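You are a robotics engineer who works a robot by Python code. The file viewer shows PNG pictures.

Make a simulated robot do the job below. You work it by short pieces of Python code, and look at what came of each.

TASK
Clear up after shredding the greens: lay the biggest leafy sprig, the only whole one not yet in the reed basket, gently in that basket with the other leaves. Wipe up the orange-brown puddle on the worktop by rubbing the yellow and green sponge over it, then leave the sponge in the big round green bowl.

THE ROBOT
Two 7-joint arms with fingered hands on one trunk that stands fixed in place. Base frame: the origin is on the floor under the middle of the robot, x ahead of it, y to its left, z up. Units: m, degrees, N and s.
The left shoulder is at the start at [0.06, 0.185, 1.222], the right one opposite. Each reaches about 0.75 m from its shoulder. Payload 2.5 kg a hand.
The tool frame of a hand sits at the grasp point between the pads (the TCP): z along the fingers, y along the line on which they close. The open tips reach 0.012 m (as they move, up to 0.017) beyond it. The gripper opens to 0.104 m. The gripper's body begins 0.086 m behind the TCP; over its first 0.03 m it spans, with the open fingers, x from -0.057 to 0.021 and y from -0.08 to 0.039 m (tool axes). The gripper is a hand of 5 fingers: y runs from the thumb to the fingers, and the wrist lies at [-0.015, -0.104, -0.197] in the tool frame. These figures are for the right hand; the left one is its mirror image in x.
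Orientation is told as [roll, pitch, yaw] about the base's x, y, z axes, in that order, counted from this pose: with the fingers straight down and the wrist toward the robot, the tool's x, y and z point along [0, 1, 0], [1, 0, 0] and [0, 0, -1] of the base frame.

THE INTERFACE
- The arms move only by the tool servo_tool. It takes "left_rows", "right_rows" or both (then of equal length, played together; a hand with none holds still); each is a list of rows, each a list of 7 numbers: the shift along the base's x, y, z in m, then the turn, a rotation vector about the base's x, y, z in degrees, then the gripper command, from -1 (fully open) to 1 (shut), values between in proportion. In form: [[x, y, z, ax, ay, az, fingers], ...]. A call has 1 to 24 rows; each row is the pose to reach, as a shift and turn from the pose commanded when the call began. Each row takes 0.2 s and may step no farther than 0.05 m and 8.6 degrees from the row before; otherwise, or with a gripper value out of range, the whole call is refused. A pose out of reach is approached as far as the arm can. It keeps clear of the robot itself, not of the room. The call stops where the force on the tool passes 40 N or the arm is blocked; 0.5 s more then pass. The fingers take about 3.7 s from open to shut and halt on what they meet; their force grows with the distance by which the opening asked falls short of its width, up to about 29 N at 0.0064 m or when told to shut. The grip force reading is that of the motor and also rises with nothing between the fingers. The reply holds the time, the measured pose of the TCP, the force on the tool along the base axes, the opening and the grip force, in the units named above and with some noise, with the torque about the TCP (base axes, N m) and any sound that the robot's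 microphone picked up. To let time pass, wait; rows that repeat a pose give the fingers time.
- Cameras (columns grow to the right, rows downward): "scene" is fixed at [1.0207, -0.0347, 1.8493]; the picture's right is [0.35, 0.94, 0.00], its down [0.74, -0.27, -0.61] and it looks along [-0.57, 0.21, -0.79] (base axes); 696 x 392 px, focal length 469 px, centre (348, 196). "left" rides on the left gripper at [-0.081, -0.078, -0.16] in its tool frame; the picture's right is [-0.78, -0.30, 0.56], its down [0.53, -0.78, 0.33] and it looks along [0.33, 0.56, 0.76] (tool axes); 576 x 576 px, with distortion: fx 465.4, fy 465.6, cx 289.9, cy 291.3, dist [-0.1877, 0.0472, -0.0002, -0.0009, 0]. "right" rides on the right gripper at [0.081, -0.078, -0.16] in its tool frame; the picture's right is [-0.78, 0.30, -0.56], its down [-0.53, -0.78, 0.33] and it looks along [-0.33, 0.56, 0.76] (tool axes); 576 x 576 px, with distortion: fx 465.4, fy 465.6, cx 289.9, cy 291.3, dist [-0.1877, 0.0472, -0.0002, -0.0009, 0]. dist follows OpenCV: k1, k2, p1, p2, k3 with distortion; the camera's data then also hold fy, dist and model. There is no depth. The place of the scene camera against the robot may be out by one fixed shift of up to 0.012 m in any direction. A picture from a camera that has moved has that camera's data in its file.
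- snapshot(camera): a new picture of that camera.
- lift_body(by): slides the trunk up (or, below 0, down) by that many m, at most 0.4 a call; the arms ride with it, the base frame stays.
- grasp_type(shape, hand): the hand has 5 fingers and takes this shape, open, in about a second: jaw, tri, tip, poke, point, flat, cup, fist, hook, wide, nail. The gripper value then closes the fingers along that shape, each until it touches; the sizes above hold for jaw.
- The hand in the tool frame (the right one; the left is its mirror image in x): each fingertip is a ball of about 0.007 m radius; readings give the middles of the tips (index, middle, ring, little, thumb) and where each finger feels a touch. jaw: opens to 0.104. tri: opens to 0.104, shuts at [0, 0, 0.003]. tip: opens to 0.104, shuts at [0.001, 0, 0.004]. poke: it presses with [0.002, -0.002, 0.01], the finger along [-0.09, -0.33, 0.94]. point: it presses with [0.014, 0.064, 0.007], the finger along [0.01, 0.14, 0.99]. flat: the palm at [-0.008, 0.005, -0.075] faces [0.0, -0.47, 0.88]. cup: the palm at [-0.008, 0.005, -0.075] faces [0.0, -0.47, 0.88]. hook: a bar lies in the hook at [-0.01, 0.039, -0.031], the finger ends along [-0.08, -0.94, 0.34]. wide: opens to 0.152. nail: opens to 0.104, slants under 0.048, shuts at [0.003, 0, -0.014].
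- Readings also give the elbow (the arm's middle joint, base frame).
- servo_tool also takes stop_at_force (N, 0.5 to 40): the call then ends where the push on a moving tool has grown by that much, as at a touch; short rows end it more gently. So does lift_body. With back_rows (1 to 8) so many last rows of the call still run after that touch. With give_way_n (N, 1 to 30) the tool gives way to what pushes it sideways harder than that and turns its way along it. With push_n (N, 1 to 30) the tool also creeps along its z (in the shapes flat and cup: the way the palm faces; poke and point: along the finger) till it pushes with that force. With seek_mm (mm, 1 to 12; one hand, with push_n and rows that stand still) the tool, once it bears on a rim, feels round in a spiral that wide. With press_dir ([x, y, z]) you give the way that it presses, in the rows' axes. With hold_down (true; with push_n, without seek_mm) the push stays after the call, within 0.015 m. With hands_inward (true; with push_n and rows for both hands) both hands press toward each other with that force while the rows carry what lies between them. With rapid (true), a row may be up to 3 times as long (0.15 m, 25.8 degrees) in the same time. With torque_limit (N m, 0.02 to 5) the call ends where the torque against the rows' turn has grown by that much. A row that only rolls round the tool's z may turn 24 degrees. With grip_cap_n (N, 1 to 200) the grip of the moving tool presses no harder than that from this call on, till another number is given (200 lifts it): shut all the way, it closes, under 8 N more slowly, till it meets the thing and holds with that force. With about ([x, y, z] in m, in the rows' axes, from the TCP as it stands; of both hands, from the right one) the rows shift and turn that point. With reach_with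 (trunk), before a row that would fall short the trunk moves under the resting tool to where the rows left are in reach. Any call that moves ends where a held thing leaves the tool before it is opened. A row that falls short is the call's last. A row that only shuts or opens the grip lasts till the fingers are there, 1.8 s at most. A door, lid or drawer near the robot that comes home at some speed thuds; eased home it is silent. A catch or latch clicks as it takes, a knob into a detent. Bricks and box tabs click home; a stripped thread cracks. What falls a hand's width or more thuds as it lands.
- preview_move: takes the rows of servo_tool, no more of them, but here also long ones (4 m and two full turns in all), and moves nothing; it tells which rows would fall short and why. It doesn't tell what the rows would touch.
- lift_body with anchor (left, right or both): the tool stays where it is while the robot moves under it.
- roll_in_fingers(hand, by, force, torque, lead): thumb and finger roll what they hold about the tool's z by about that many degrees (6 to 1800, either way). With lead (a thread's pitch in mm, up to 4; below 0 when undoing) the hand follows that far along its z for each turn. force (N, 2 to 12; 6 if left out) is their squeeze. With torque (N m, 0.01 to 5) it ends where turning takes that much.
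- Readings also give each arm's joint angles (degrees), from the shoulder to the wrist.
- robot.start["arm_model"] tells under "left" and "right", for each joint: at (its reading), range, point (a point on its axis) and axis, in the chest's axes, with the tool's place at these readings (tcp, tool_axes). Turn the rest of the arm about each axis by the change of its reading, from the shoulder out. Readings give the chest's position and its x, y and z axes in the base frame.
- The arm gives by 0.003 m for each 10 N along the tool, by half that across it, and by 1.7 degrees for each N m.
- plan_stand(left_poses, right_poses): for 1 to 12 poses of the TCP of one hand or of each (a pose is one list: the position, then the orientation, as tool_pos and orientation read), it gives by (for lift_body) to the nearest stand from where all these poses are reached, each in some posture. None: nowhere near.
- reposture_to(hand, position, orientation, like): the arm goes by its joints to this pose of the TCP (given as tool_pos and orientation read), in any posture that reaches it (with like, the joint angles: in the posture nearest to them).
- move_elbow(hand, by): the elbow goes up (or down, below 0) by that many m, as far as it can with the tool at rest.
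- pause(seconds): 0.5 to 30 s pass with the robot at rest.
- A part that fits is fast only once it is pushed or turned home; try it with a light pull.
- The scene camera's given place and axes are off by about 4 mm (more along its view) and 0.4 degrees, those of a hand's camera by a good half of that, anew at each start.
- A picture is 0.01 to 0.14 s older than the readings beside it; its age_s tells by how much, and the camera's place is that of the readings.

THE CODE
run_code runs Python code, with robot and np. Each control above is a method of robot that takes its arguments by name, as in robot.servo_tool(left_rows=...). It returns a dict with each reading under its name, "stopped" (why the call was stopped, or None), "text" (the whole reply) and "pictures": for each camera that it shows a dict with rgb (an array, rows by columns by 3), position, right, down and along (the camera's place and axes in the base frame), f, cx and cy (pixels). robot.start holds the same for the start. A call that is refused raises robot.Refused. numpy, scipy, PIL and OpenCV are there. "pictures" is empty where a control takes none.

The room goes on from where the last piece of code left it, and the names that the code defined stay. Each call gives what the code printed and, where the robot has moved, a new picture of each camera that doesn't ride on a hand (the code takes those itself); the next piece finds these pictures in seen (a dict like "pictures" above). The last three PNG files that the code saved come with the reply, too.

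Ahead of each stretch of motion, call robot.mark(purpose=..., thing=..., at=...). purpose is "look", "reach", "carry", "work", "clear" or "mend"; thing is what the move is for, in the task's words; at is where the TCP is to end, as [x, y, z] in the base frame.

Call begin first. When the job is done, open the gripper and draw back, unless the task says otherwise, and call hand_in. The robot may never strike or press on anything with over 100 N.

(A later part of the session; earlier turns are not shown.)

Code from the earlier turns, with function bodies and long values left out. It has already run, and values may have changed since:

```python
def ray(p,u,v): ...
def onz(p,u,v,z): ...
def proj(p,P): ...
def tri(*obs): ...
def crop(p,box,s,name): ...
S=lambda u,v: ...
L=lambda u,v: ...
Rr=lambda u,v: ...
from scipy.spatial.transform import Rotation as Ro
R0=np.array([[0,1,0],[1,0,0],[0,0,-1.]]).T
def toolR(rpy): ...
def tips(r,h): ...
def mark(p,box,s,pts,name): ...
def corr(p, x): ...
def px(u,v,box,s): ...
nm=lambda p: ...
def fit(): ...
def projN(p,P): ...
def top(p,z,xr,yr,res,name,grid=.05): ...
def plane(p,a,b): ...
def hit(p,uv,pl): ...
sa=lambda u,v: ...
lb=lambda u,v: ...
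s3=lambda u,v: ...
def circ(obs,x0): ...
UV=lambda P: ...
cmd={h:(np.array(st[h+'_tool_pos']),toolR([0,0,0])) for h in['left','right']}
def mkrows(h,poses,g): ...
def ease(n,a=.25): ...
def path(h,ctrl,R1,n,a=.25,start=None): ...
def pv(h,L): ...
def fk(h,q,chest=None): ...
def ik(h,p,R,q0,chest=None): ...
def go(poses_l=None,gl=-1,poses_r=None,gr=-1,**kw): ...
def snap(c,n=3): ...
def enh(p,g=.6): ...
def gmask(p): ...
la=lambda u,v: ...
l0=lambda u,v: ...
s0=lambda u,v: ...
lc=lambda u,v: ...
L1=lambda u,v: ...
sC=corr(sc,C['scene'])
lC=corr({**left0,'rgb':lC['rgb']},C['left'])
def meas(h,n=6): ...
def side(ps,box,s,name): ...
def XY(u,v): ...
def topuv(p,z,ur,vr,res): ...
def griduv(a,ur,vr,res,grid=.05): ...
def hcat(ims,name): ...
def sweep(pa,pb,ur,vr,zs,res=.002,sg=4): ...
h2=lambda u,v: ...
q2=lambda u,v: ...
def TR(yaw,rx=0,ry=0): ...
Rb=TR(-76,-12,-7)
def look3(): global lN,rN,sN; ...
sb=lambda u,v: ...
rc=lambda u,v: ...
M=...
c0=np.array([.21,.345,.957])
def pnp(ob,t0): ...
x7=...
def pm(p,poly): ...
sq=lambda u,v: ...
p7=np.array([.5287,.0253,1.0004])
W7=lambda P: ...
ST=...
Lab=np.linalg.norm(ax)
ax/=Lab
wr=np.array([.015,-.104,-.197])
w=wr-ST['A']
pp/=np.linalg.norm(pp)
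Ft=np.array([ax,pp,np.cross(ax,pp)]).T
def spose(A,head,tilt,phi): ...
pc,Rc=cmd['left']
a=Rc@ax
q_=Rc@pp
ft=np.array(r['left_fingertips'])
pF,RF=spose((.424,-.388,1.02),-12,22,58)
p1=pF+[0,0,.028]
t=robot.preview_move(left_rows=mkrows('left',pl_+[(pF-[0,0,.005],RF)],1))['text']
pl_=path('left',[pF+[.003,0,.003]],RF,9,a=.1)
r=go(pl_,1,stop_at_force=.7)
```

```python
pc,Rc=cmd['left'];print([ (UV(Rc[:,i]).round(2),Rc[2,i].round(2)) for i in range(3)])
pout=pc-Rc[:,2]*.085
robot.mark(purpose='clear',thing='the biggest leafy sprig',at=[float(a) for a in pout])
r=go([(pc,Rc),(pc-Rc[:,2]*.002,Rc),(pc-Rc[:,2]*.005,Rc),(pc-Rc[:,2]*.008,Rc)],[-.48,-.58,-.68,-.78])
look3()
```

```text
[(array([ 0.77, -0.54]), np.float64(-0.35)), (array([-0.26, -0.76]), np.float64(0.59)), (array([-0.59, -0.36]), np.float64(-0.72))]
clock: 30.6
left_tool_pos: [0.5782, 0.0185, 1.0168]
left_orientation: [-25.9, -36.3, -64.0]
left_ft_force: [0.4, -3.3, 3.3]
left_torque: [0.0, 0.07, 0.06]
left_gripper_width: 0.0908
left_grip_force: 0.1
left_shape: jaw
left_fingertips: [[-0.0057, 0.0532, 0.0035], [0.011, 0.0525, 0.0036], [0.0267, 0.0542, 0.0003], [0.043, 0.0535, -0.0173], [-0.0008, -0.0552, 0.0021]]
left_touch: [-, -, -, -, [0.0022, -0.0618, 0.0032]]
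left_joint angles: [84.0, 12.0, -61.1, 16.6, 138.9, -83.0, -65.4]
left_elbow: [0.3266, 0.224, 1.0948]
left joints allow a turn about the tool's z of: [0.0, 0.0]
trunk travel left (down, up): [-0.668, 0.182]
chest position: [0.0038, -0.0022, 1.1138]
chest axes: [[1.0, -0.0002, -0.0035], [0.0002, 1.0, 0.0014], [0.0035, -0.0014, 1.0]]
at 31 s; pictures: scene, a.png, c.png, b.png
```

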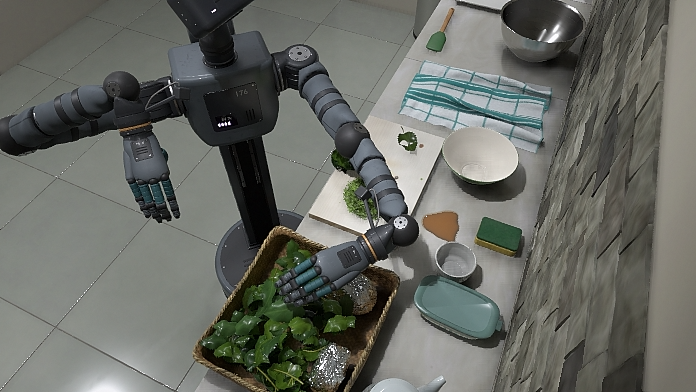

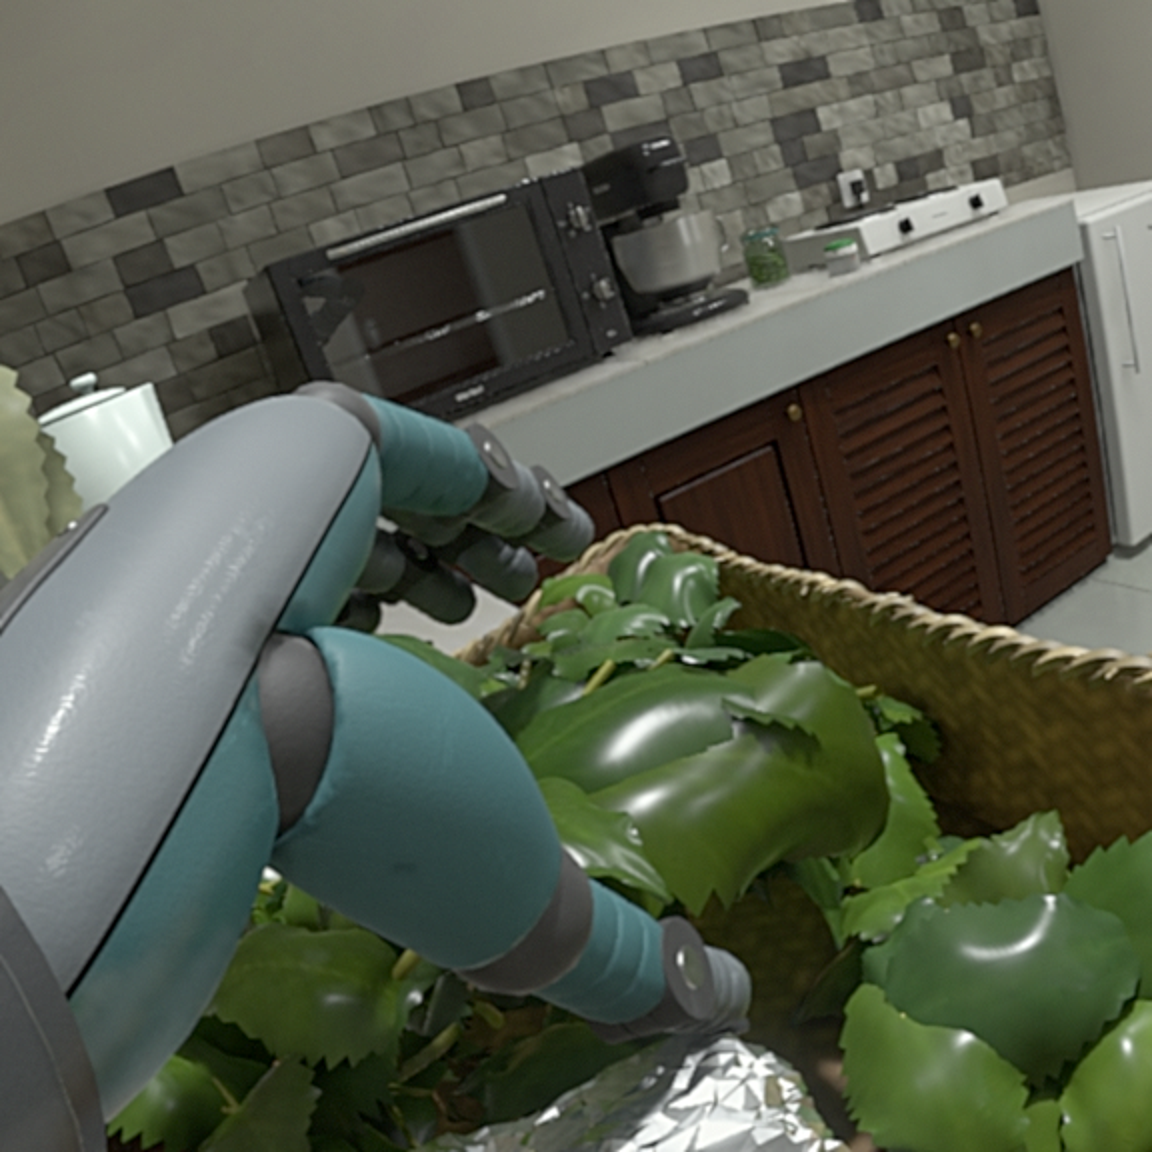

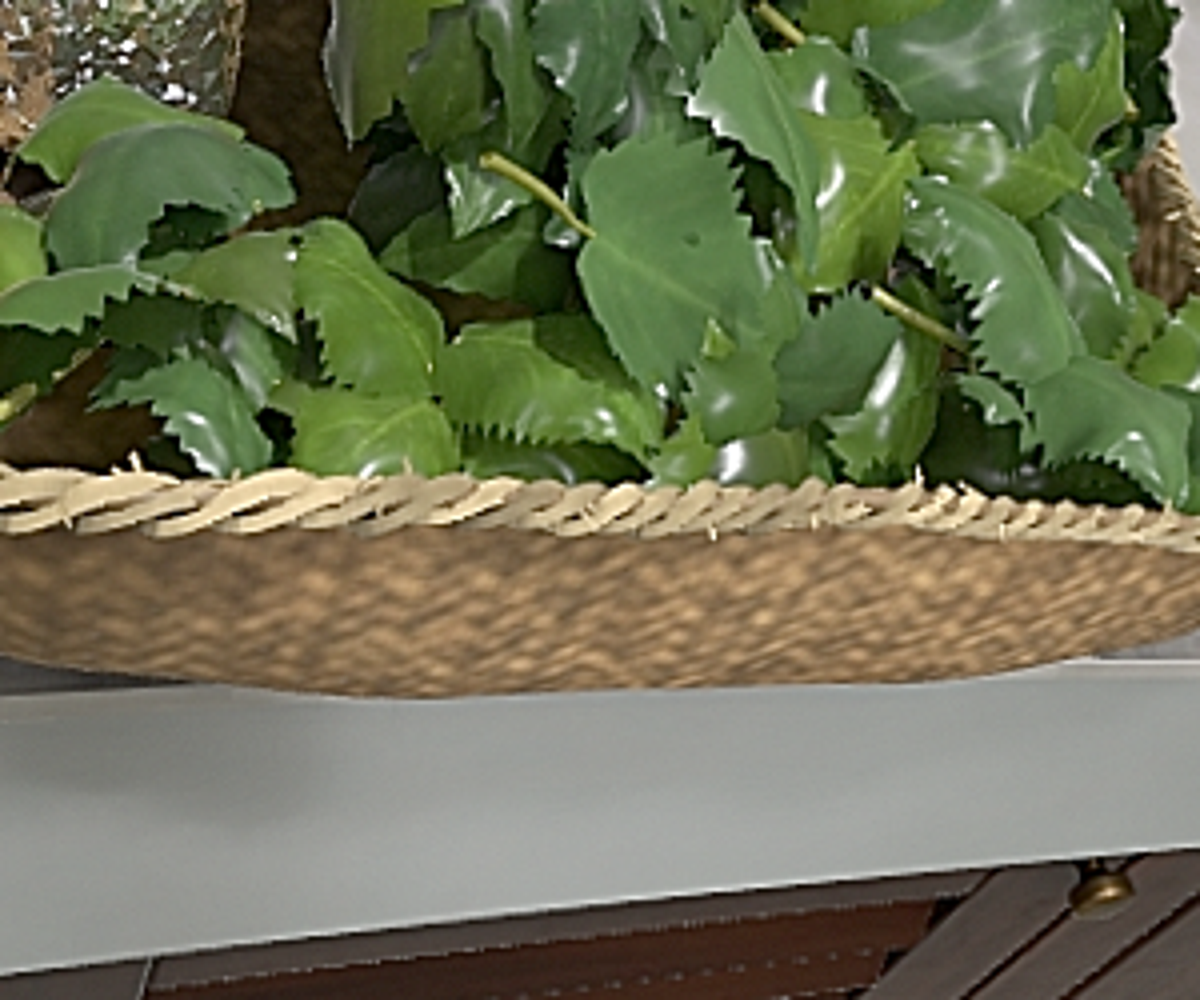

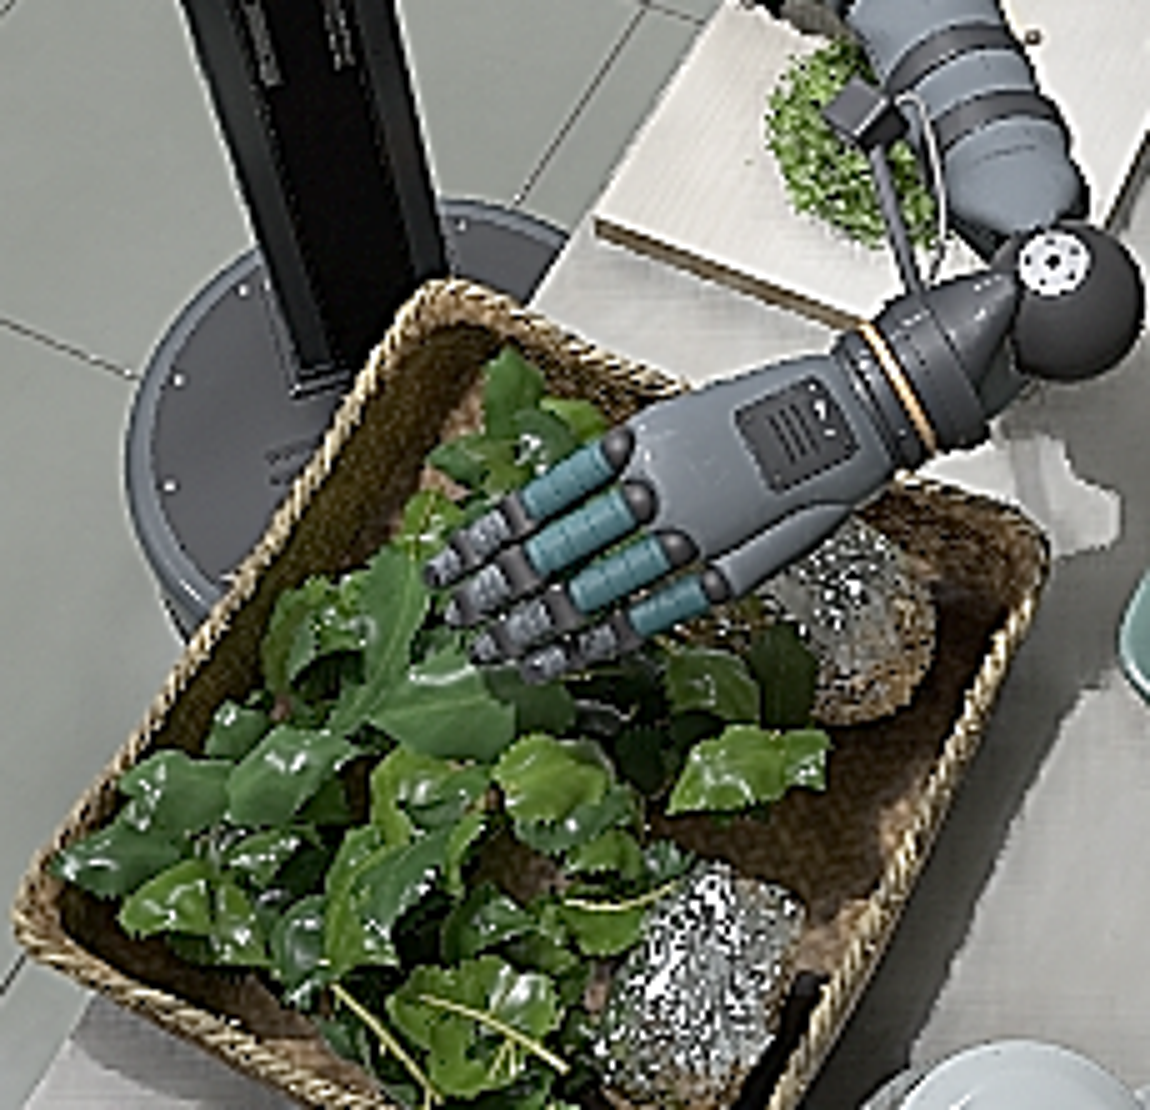

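```python
pc,Rc=cmd['left'];th=np.array([0,-.055,.002]);T0=pc+Rc@th
Rs=TR(-45,0,28);rv=Ro.from_matrix(Rs@Rc.T).as_rotvec();print(np.degrees(np.linalg.norm(rv)))
steps=[(.003,.004,.015),(.005,.011,.04),(.006,.021,.075),(.007,.034,.12),(.010,.05,.18),(.018,.068,.26),(.028,.085,.35),(.034,.097,.41)]
pl_=[]
for dy,dz,f in steps:
    R=Ro.from_rotvec(rv*f).as_matrix()@Rc;pl_.append((T0+Rc@np.array([0,dy,-dz])-R@th,R))
ft=np.array(r['left_fingertips'])
for p,R in pl_: print(p.round(3),(p+R@wr).round(3),[(Rc.T@(p+R@f-pc)).round(3) for f in ft[[0,3]]])
t=robot.preview_move(left_rows=mkrows('left',pl_,-.78))['text'];print(t)
if 'every row' in t:
    robot.mark(purpose='clear',thing='the biggest leafy sprig',at=[float(a) for a in pl_[-1][0]])
    r=go(pl_,-.78)
    look3()
```

```text
71.42143087049091
[0.579 0.019 1.021] [0.585 0.228 1.1  ] [array([-0.005,  0.056,  0.001]), array([ 0.043,  0.056, -0.021])]
[0.581 0.022 1.026] [0.583 0.229 1.11 ] [array([-0.004,  0.058, -0.004]), array([ 0.044,  0.058, -0.027])]
[0.583 0.027 1.033] [0.58  0.231 1.124] [array([-0.003,  0.059, -0.012]), array([ 0.044,  0.059, -0.036])]
[0.586 0.034 1.041] [0.576 0.233 1.142] [array([-0.001,  0.06 , -0.021]), array([ 0.045,  0.06 , -0.048])]
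[0.591 0.042 1.053] [0.57  0.234 1.165] [array([ 0.002,  0.062, -0.033]), array([ 0.046,  0.063, -0.062])]
[0.598 0.047 1.068] [0.565 0.228 1.194] [array([ 0.006,  0.069, -0.046]), array([ 0.048,  0.07 , -0.078])]
[0.605 0.05  1.083] [0.558 0.217 1.224] [array([ 0.011,  0.078, -0.057]), array([ 0.05 ,  0.08 , -0.093])]
[0.61  0.054 1.093] [0.554 0.209 1.243] [array([ 0.015,  0.082, -0.066]), array([ 0.052,  0.085, -0.104])]
every row is in reach
left fingertips at the last pose, as now bent (base frame): [[0.63, 0.006, 1.107], [0.645, 0.014, 1.106], [0.659, 0.022, 1.109], [0.671, 0.036, 1.124], [0.584, 0.098, 1.073]]
clock: 33.6
left_tool_pos: [0.6099, 0.0535, 1.0904]
left_orientation: [-4.0, -19.5, -60.1]
left_ft_force: [0.2, -0.6, 0.5]
left_torque: [-0.01, -0.02, -0.02]
left_gripper_width: 0.091
left_grip_force: 0.1
left_shape: jaw
left_fingertips: [[-0.0057, 0.0532, 0.0035], [0.011, 0.0525, 0.0036], [0.0267, 0.0542, 0.0003], [0.043, 0.0535, -0.0173], [-0.0003, -0.0553, 0.0032]]
left_joint angles: [100.2, 22.2, -76.4, 40.6, 123.1, -67.5, -42.8]
left_elbow: [0.3138, 0.266, 1.1638]
left joints allow a turn about the tool's z of: [0.0, -120.0]
trunk travel left (down, up): [-0.668, 0.182]
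chest position: [0.0041, 0.0003, 1.1125]
chest axes: [[1.0, 0.0, -0.0038], [0.0, 1.0, 0.0005], [0.0038, -0.0005, 1.0]]
at 34 s; pictures: scene, a.png, c.png, b.png
```

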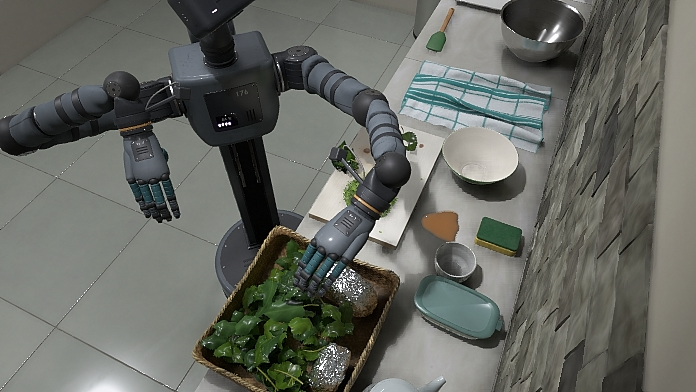

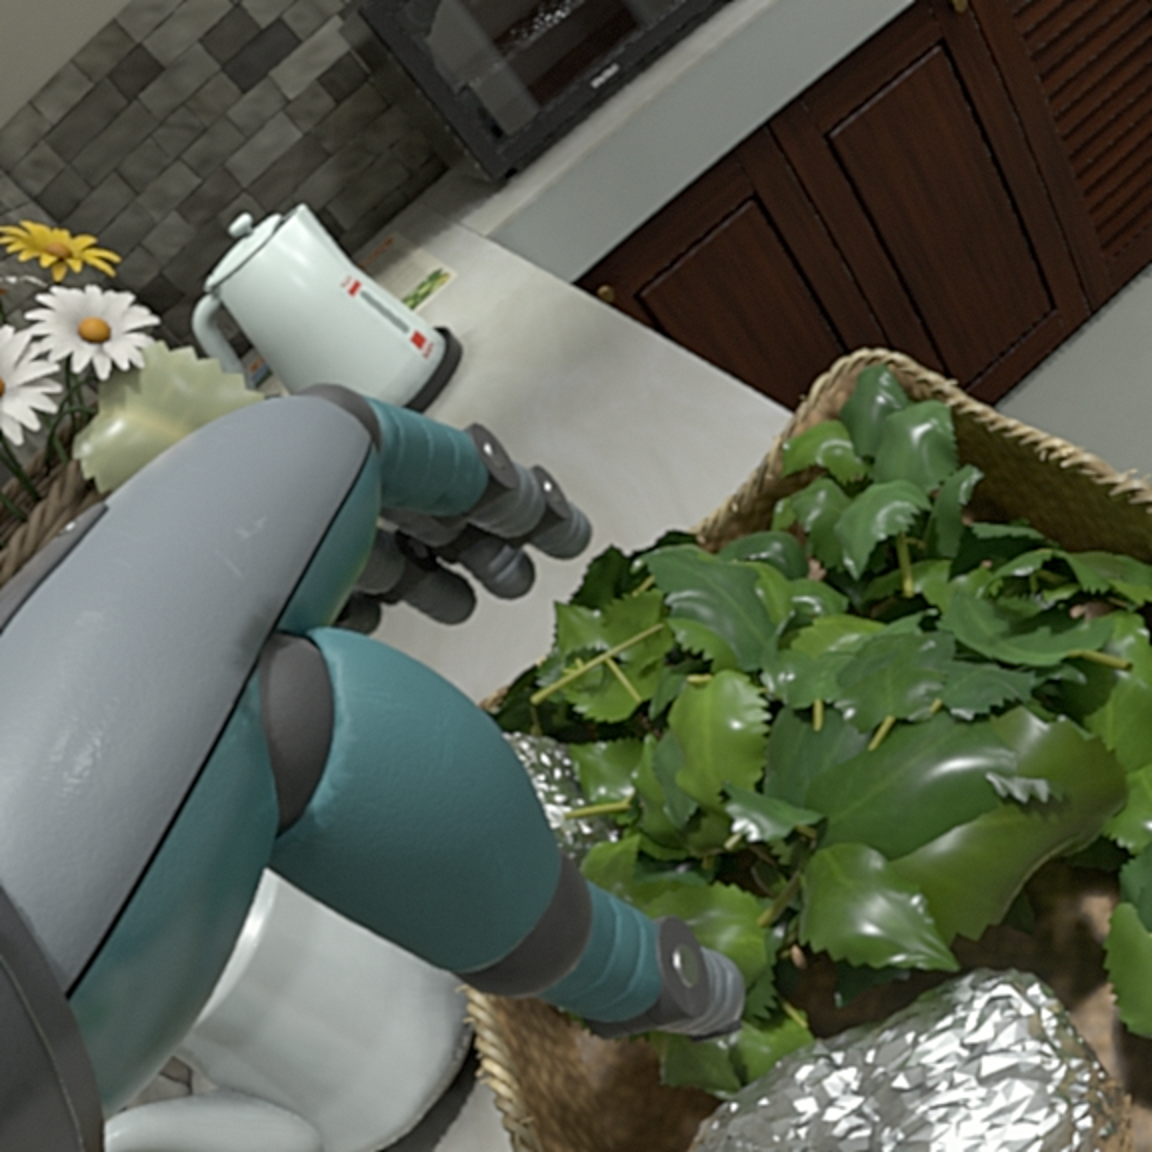

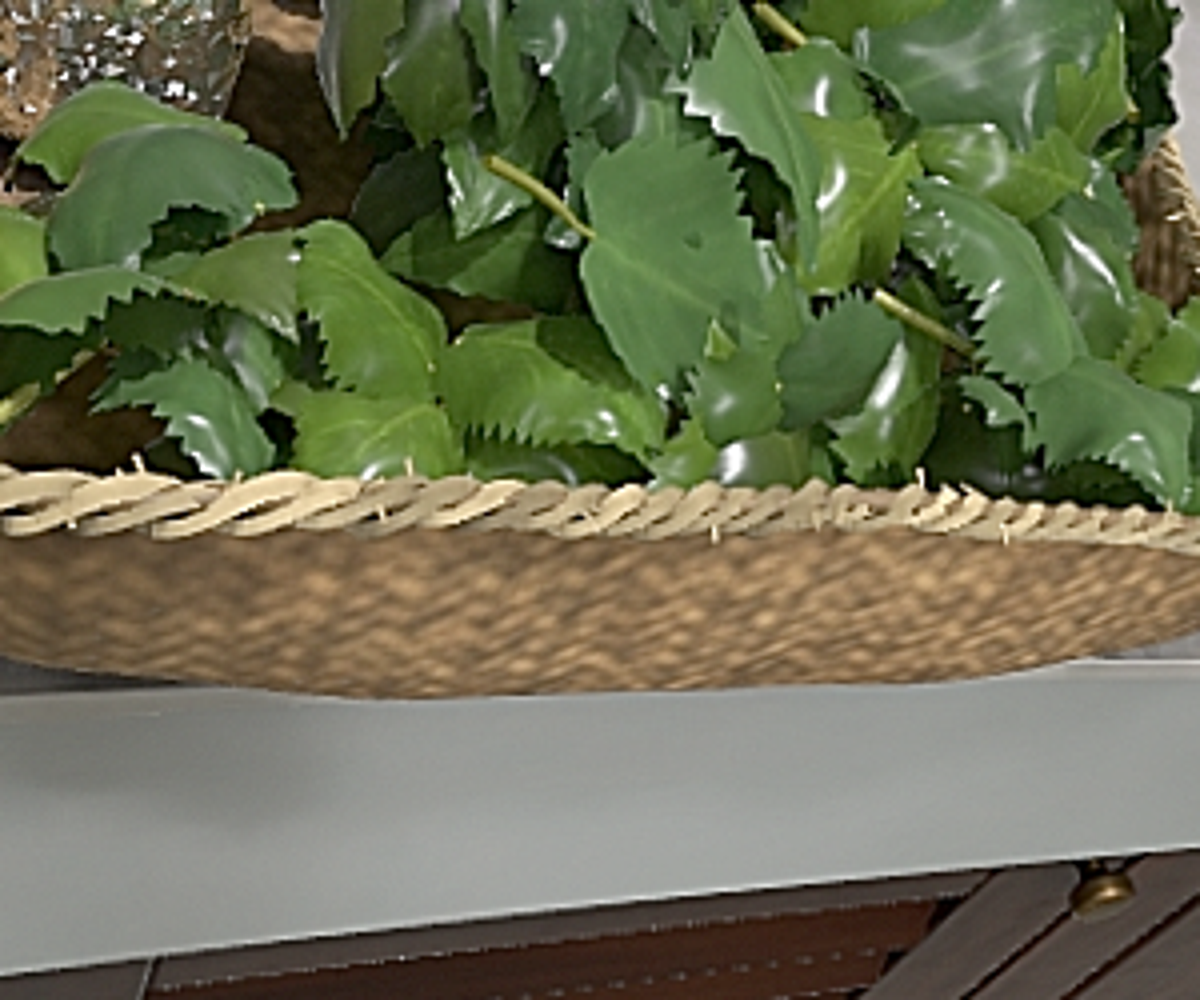

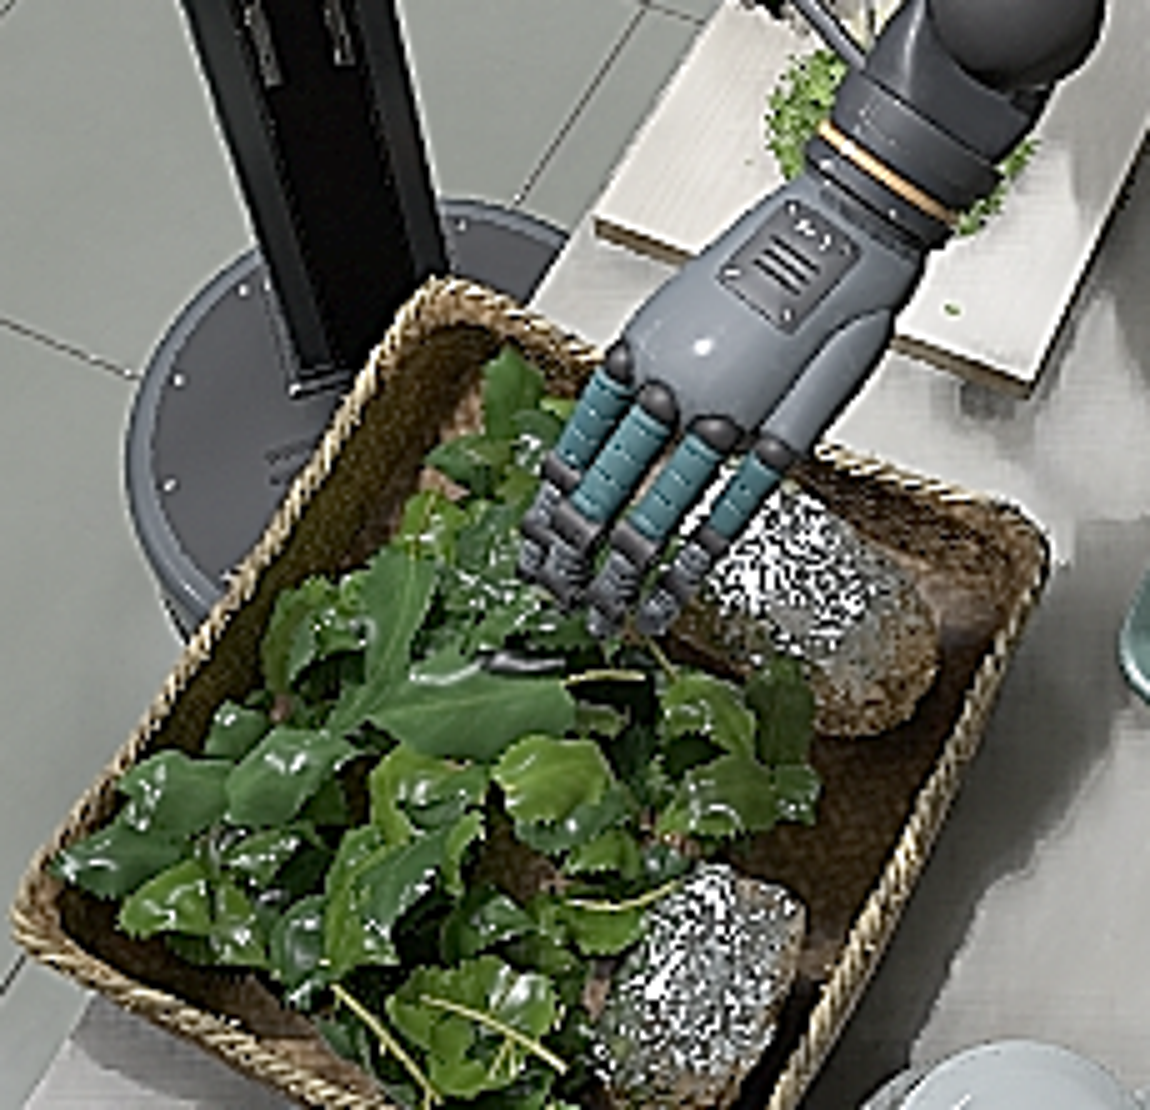

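```python
print('sponge',[UV(onz(sC,*sa(*a),.93)).round(4) for a in [(660,232),(600,420),(965,548),(1015,355)]],tri((sC,*sa(660,232)),(lC,*lb(432,1003))),tri((sC,*sa(600,420)),(lC,*lb(532,735))))
Rs=TR(-45,0,25);pg=np.array([*XY(.752,-.058),.9185]);ph=pg-Rs[:,2]*.07
pl_=path('left',[[.60,.2,1.10],[.52,.42,1.08],ph],Rs,15)
t=robot.preview_move(left_rows=mkrows('left',pl_+[(pg,Rs),(pg+[0,0,.015],Rs),([*XY(.6,-.085),.9185],Rs),([*XY(.6,-.04),.9185],Rs)],-.78))['text'];print(t)
print([(*UV(p).round(3).tolist(),round(p[2],3)) for p,_ in pl_])
if 'every row' in t:
    robot.mark(purpose='reach',thing='the yellow and green sponge',at=[float(a) for a in pg])
    r=go(pl_,-.78)
    l8=snap('left',5);s8=snap('scene',6)
    box=[np.array([*XY(u,v),z]) for z in(.93,.9) for u in(.7125,.807) for v in(-.026,-.09)]
    mark(enh(l8,.75),(0,0,576,576),2,box+list(tips(r,'left')),'a.png')
    side([enh(sC,.75),enh(s8,.75)],(190,215,410,392),4,'b.png')
```

```text
sponge [array([ 0.712 , -0.0259]), array([ 0.7131, -0.0904]), array([ 0.8069, -0.0897]), array([ 0.8062, -0.0261])] (array([0.5237, 0.4831, 0.9337]), [0.0, 0.0]) (array([0.5691, 0.4392, 0.9317]), [0.0002, 0.0002])
every row is in reach
left fingertips at the last pose, as now bent (base frame): [[0.487, 0.356, 0.912], [0.498, 0.367, 0.919], [0.508, 0.375, 0.93], [0.512, 0.381, 0.952], [0.414, 0.436, 0.915]]
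[(0.473, -0.39, np.float64(1.093)), (0.483, -0.377, np.float64(1.094)), (0.5, -0.356, np.float64(1.094)), (0.522, -0.325, np.float64(1.094)), (0.544, -0.292, np.float64(1.092)), (0.566, -0.258, np.float64(1.089)), (0.588, -0.224, np.float64(1.084)), (0.609, -0.191, np.float64(1.077)), (0.631, -0.158, np.float64(1.068)), (0.652, -0.126, np.float64(1.056)), (0.675, -0.097, np.float64(1.039)), (0.696, -0.074, np.float64(1.019)), (0.711, -0.063, np.float64(1.0)), (0.72, -0.059, np.float64(0.987)), (0.722, -0.058, np.float64(0.982))]
clock: 37.7
left_tool_pos: [0.5522, 0.4708, 0.9833]
left_orientation: [24.9, -0.2, -45.0]
left_ft_force: [0.6, 0.6, 0.6]
left_torque: [-0.02, -0.03, 0.0]
left_gripper_width: 0.091
left_grip_force: 0.0
left_shape: jaw
left_fingertips: [[-0.0057, 0.0532, 0.0035], [0.011, 0.0525, 0.0036], [0.0267, 0.0542, 0.0003], [0.043, 0.0535, -0.0173], [-0.0003, -0.0553, 0.0032]]
left_joint angles: [95.3, 67.1, -84.1, 56.0, 106.7, -61.3, -68.7]
left_elbow: [0.1847, 0.4249, 1.1251]
left joints allow a turn about the tool's z of: [20.0, -180.0]
trunk travel left (down, up): [-0.668, 0.182]
chest position: [0.0031, 0.0014, 1.1121]
chest axes: [[1.0, 0.0, -0.0031], [0.0, 1.0, -0.0009], [0.0031, 0.0009, 1.0]]
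at 38 s; pictures: scene, a.png, b.png
```

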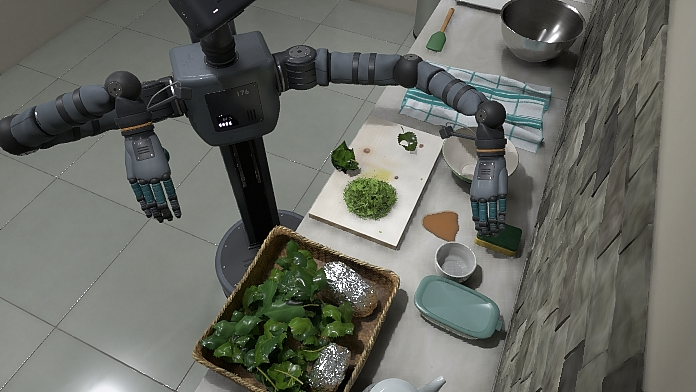

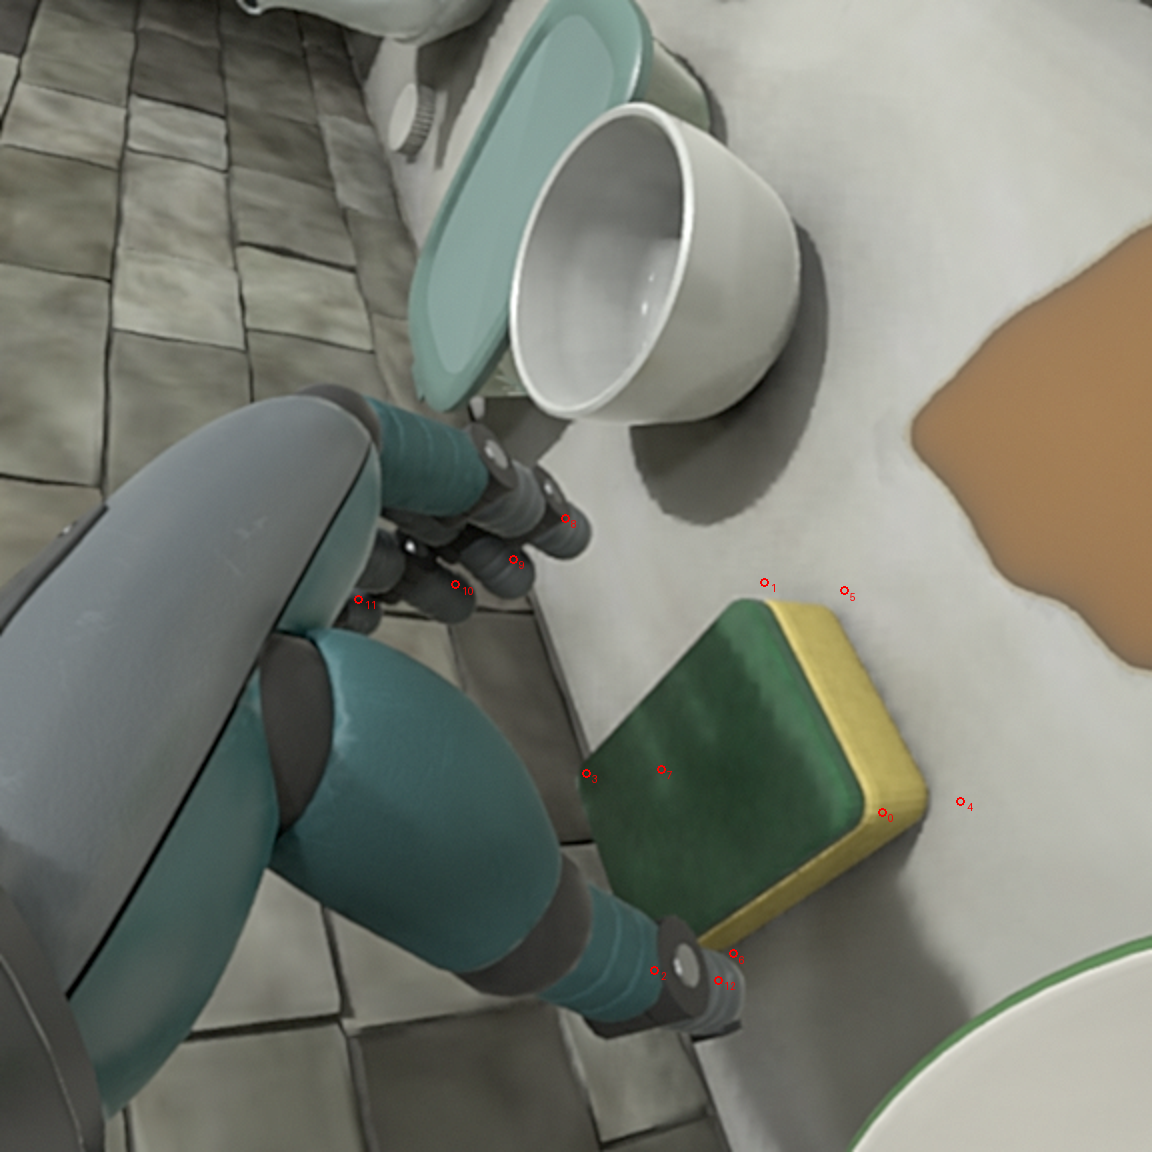

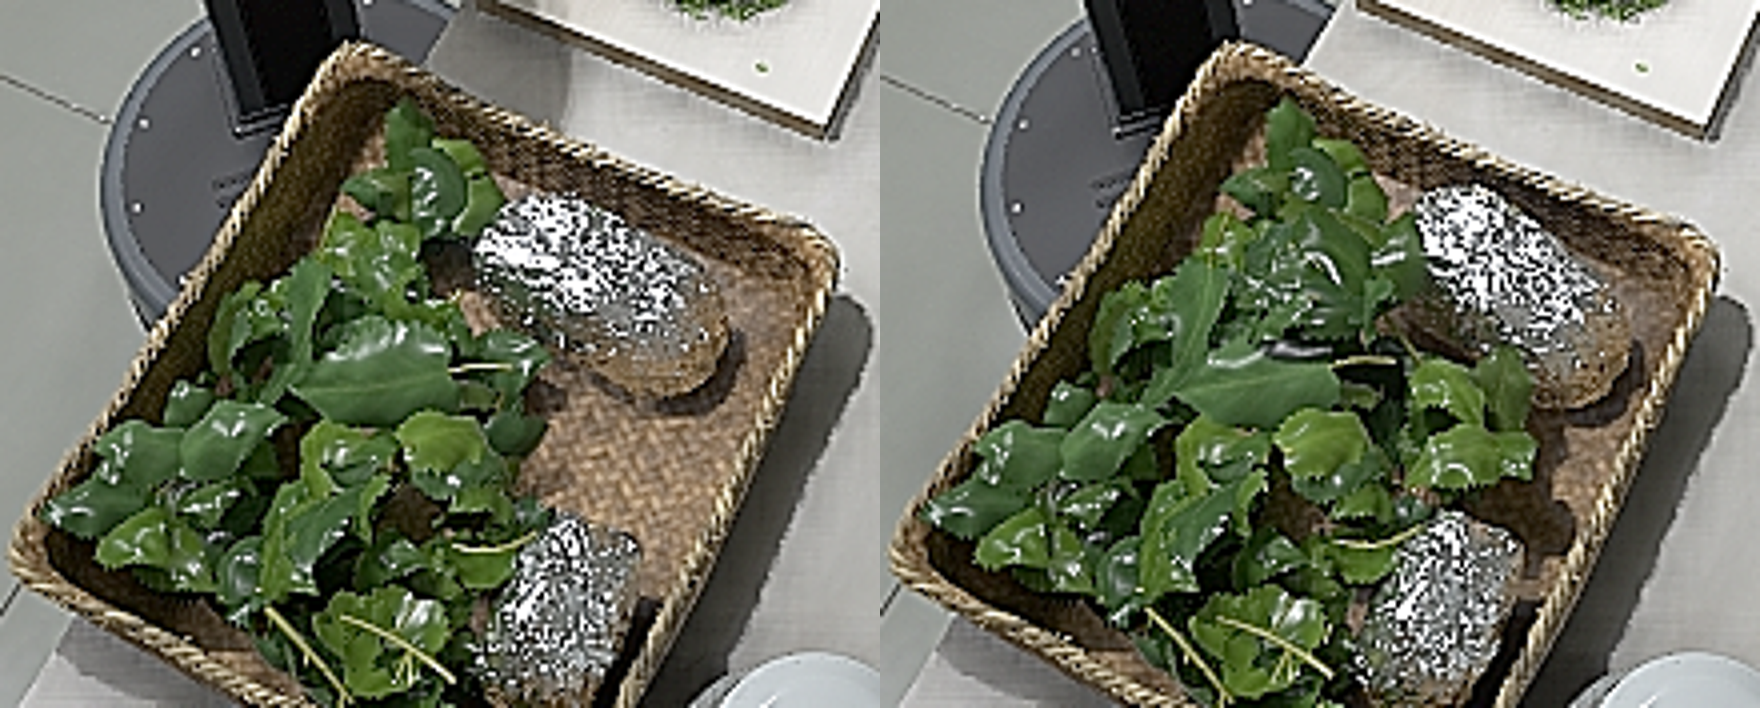

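```python
l9,r9=lN,rN
print(tri((sC,*sa(660,232)),(lC,*lb(437,1010)),(l8,*h2(870,818))),tri((sC,*sa(600,420)),(lC,*lb(540,735)),(l8,*h2(750,585))))
# puddle outline consistency against table height
def pmask(p):
    a=p['rgb'].astype(float);return ((a[...,0]-a[...,2])/(a.sum(-1)+1)).astype('f4')
for z in np.arange(.894,.908,.002):
    ims=[topuv({**p,'rgb':pmask(p)},z,(.63,.69),(-.125,-.03),.0005) for p in(sC,lC,l8)]
    valid=topuv({**l8,'rgb':np.ones((576,576),'f4')},z,(.63,.69),(-.125,-.03),.0005)>.99
    ms=[(i>.5*np.percentile(i[valid],92))&valid for i in ims]
    print(round(z,3),(ms[0]^ms[1]).sum(),(ms[0]^ms[2]).sum(),(ms[1]^ms[2]).sum())
ur2,vr2=(.53,.85),(-.25,.05)
hcat([griduv(topuv(p,.932,ur2,vr2,.0004),ur2,vr2,.0004,.02) for p in(sC,l8)],'a.png')
hcat([griduv(topuv(p,.9,ur2,vr2,.0004),ur2,vr2,.0004,.02) for p in(sC,l8)],'b.png')
```

```text
(array([0.5229, 0.4848, 0.932 ]), [0.0007, 0.0014, 0.0021]) (array([0.5692, 0.4395, 0.9316]), [0.0002, 0.0021, 0.0022])
0.894 1871 3753 1922
0.896 1257 3135 1950
0.898 695 2542 1993
0.9 496 1935 2023
0.902 783 1667 2098
0.904 1323 1751 2272
0.906 1941 1931 2436
0.908 2497 2207 2602
at 38 s; pictures: a.png, b.png
```

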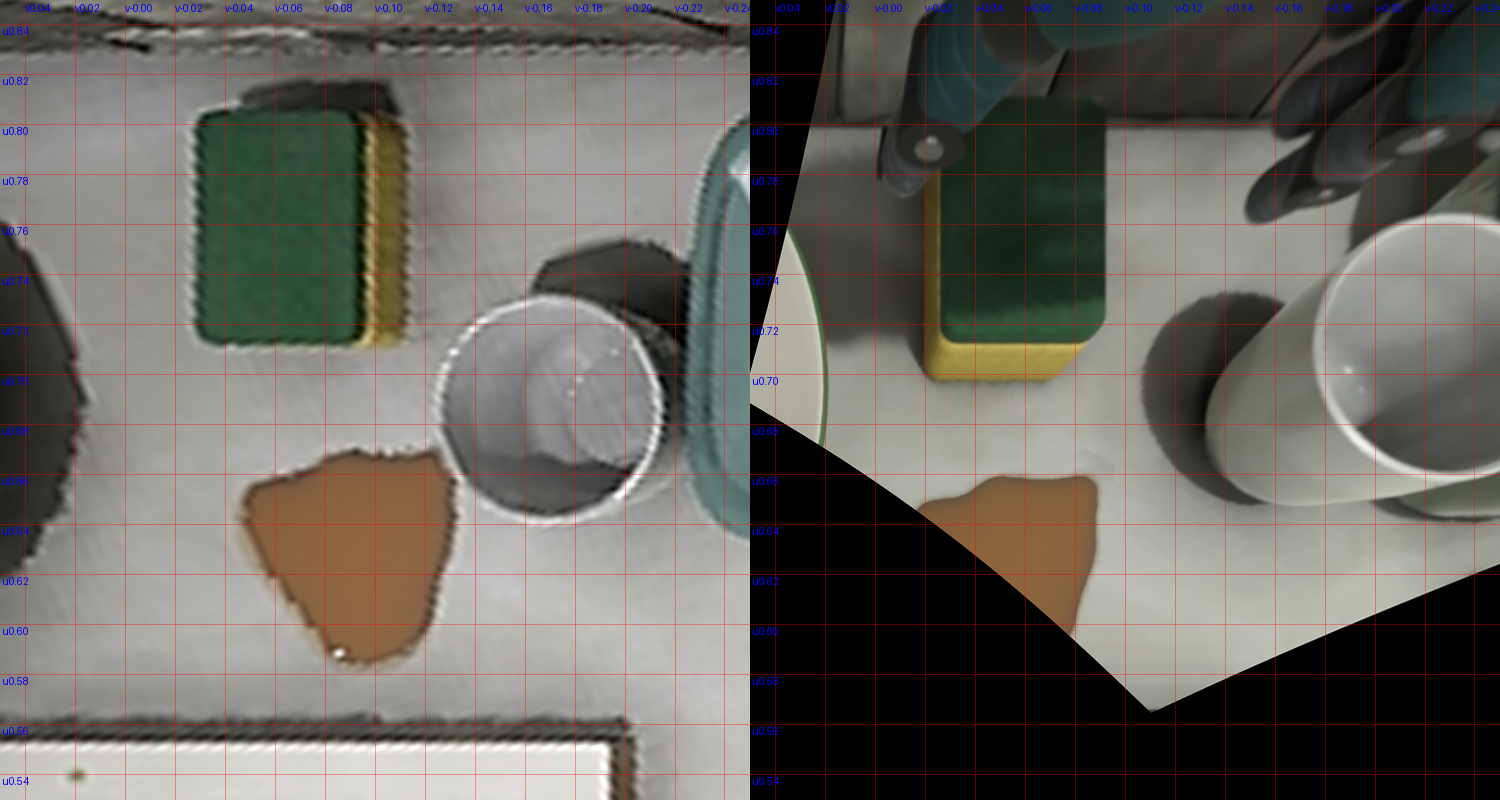

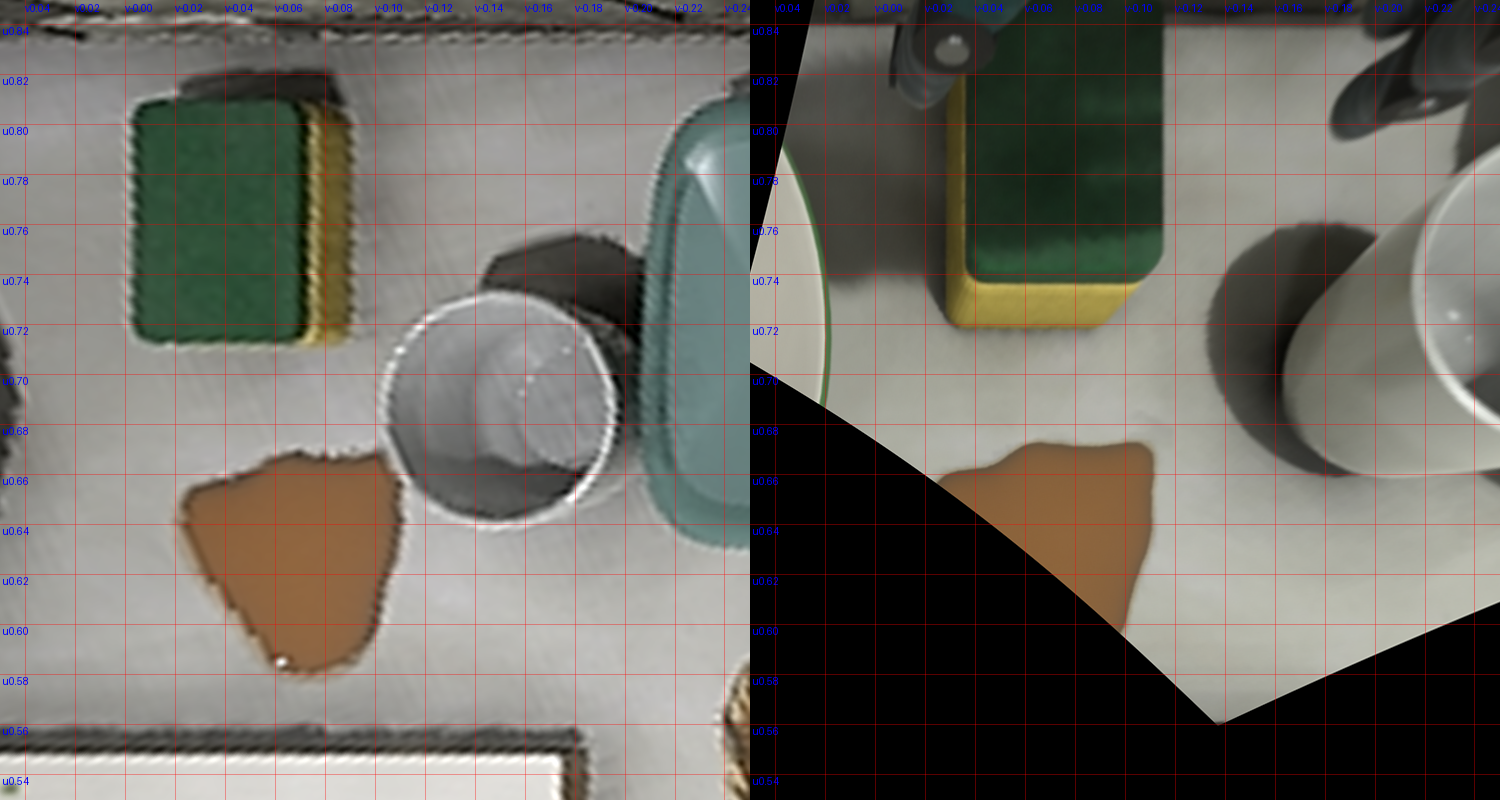

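```python
pg=np.array([*XY(.753,-.0585),.9195])
pl_=path('left',[pg+[-.003,-.003,.025],pg],Rs,7)
r=go(pl_,-.78,stop_at_force=3)
if not r['stopped']:
    r=go([cmd['left']]*2,1,grip_cap_n=14)
lN=snap('left',4);crop(enh(lN,.75),(0,0,576,576),2,'a.png')
sN=snap('scene',5);crop(enh(sN,.75),(400,130,560,300),6,'b.png')
```

```text
clock: 41.1
left_tool_pos: [0.5745, 0.4934, 0.9198]
left_orientation: [24.9, -0.2, -45.0]
left_ft_force: [-0.4, 0.5, 0.2]
left_torque: [0.01, 0.02, -0.01]
left_gripper_width: 0.091
left_grip_force: 0.0
left_shape: jaw
left_fingertips: [[-0.0057, 0.0532, 0.0035], [0.011, 0.0525, 0.0036], [0.0267, 0.0542, 0.0003], [0.043, 0.0535, -0.0173], [-0.0003, -0.0553, 0.0032]]
left_joint angles: [85.0, 58.4, -80.1, 37.3, 113.6, -57.7, -83.6]
left_elbow: [0.2167, 0.4075, 1.1031]
left joints allow a turn about the tool's z of: [0.0, -30.0]
trunk travel left (down, up): [-0.668, 0.182]
chest position: [0.0033, 0.0014, 1.1121]
chest axes: [[1.0, 0.0, -0.0033], [0.0, 1.0, -0.0009], [0.0033, 0.0009, 1.0]]
clock: 45.8
left_tool_pos: [0.5752, 0.4921, 0.92]
left_orientation: [24.9, -0.1, -45.0]
left_ft_force: [0.4, 0.4, 2.8]
left_mean force: [0.07, -0.17, 0.92]
left_torque: [0.07, 0.03, -0.02]
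left_gripper_width: 0.0081
left_grip_force: 14.1
left_shape: jaw
left_fingertips: [[-0.0062, 0.0027, 0.0042], [0.0095, 0.0019, 0.0052], [0.0274, 0.0026, 0.0002], [0.0432, 0.0012, -0.0119], [-0.0017, -0.0312, 0.0028]]
left_joint angles: [85.2, 58.5, -80.2, 37.4, 113.4, -57.8, -83.3]
left_elbow: [0.2152, 0.4061, 1.1037]
left joints allow a turn about the tool's z of: [0.0, -30.0]
trunk travel left (down, up): [-0.668, 0.182]
chest position: [0.0028, 0.0011, 1.1122]
chest axes: [[1.0, 0.0002, -0.0029], [-0.0002, 1.0, -0.0006], [0.0029, 0.0006, 1.0]]
at 46 s; pictures: scene, a.png, b.png
```

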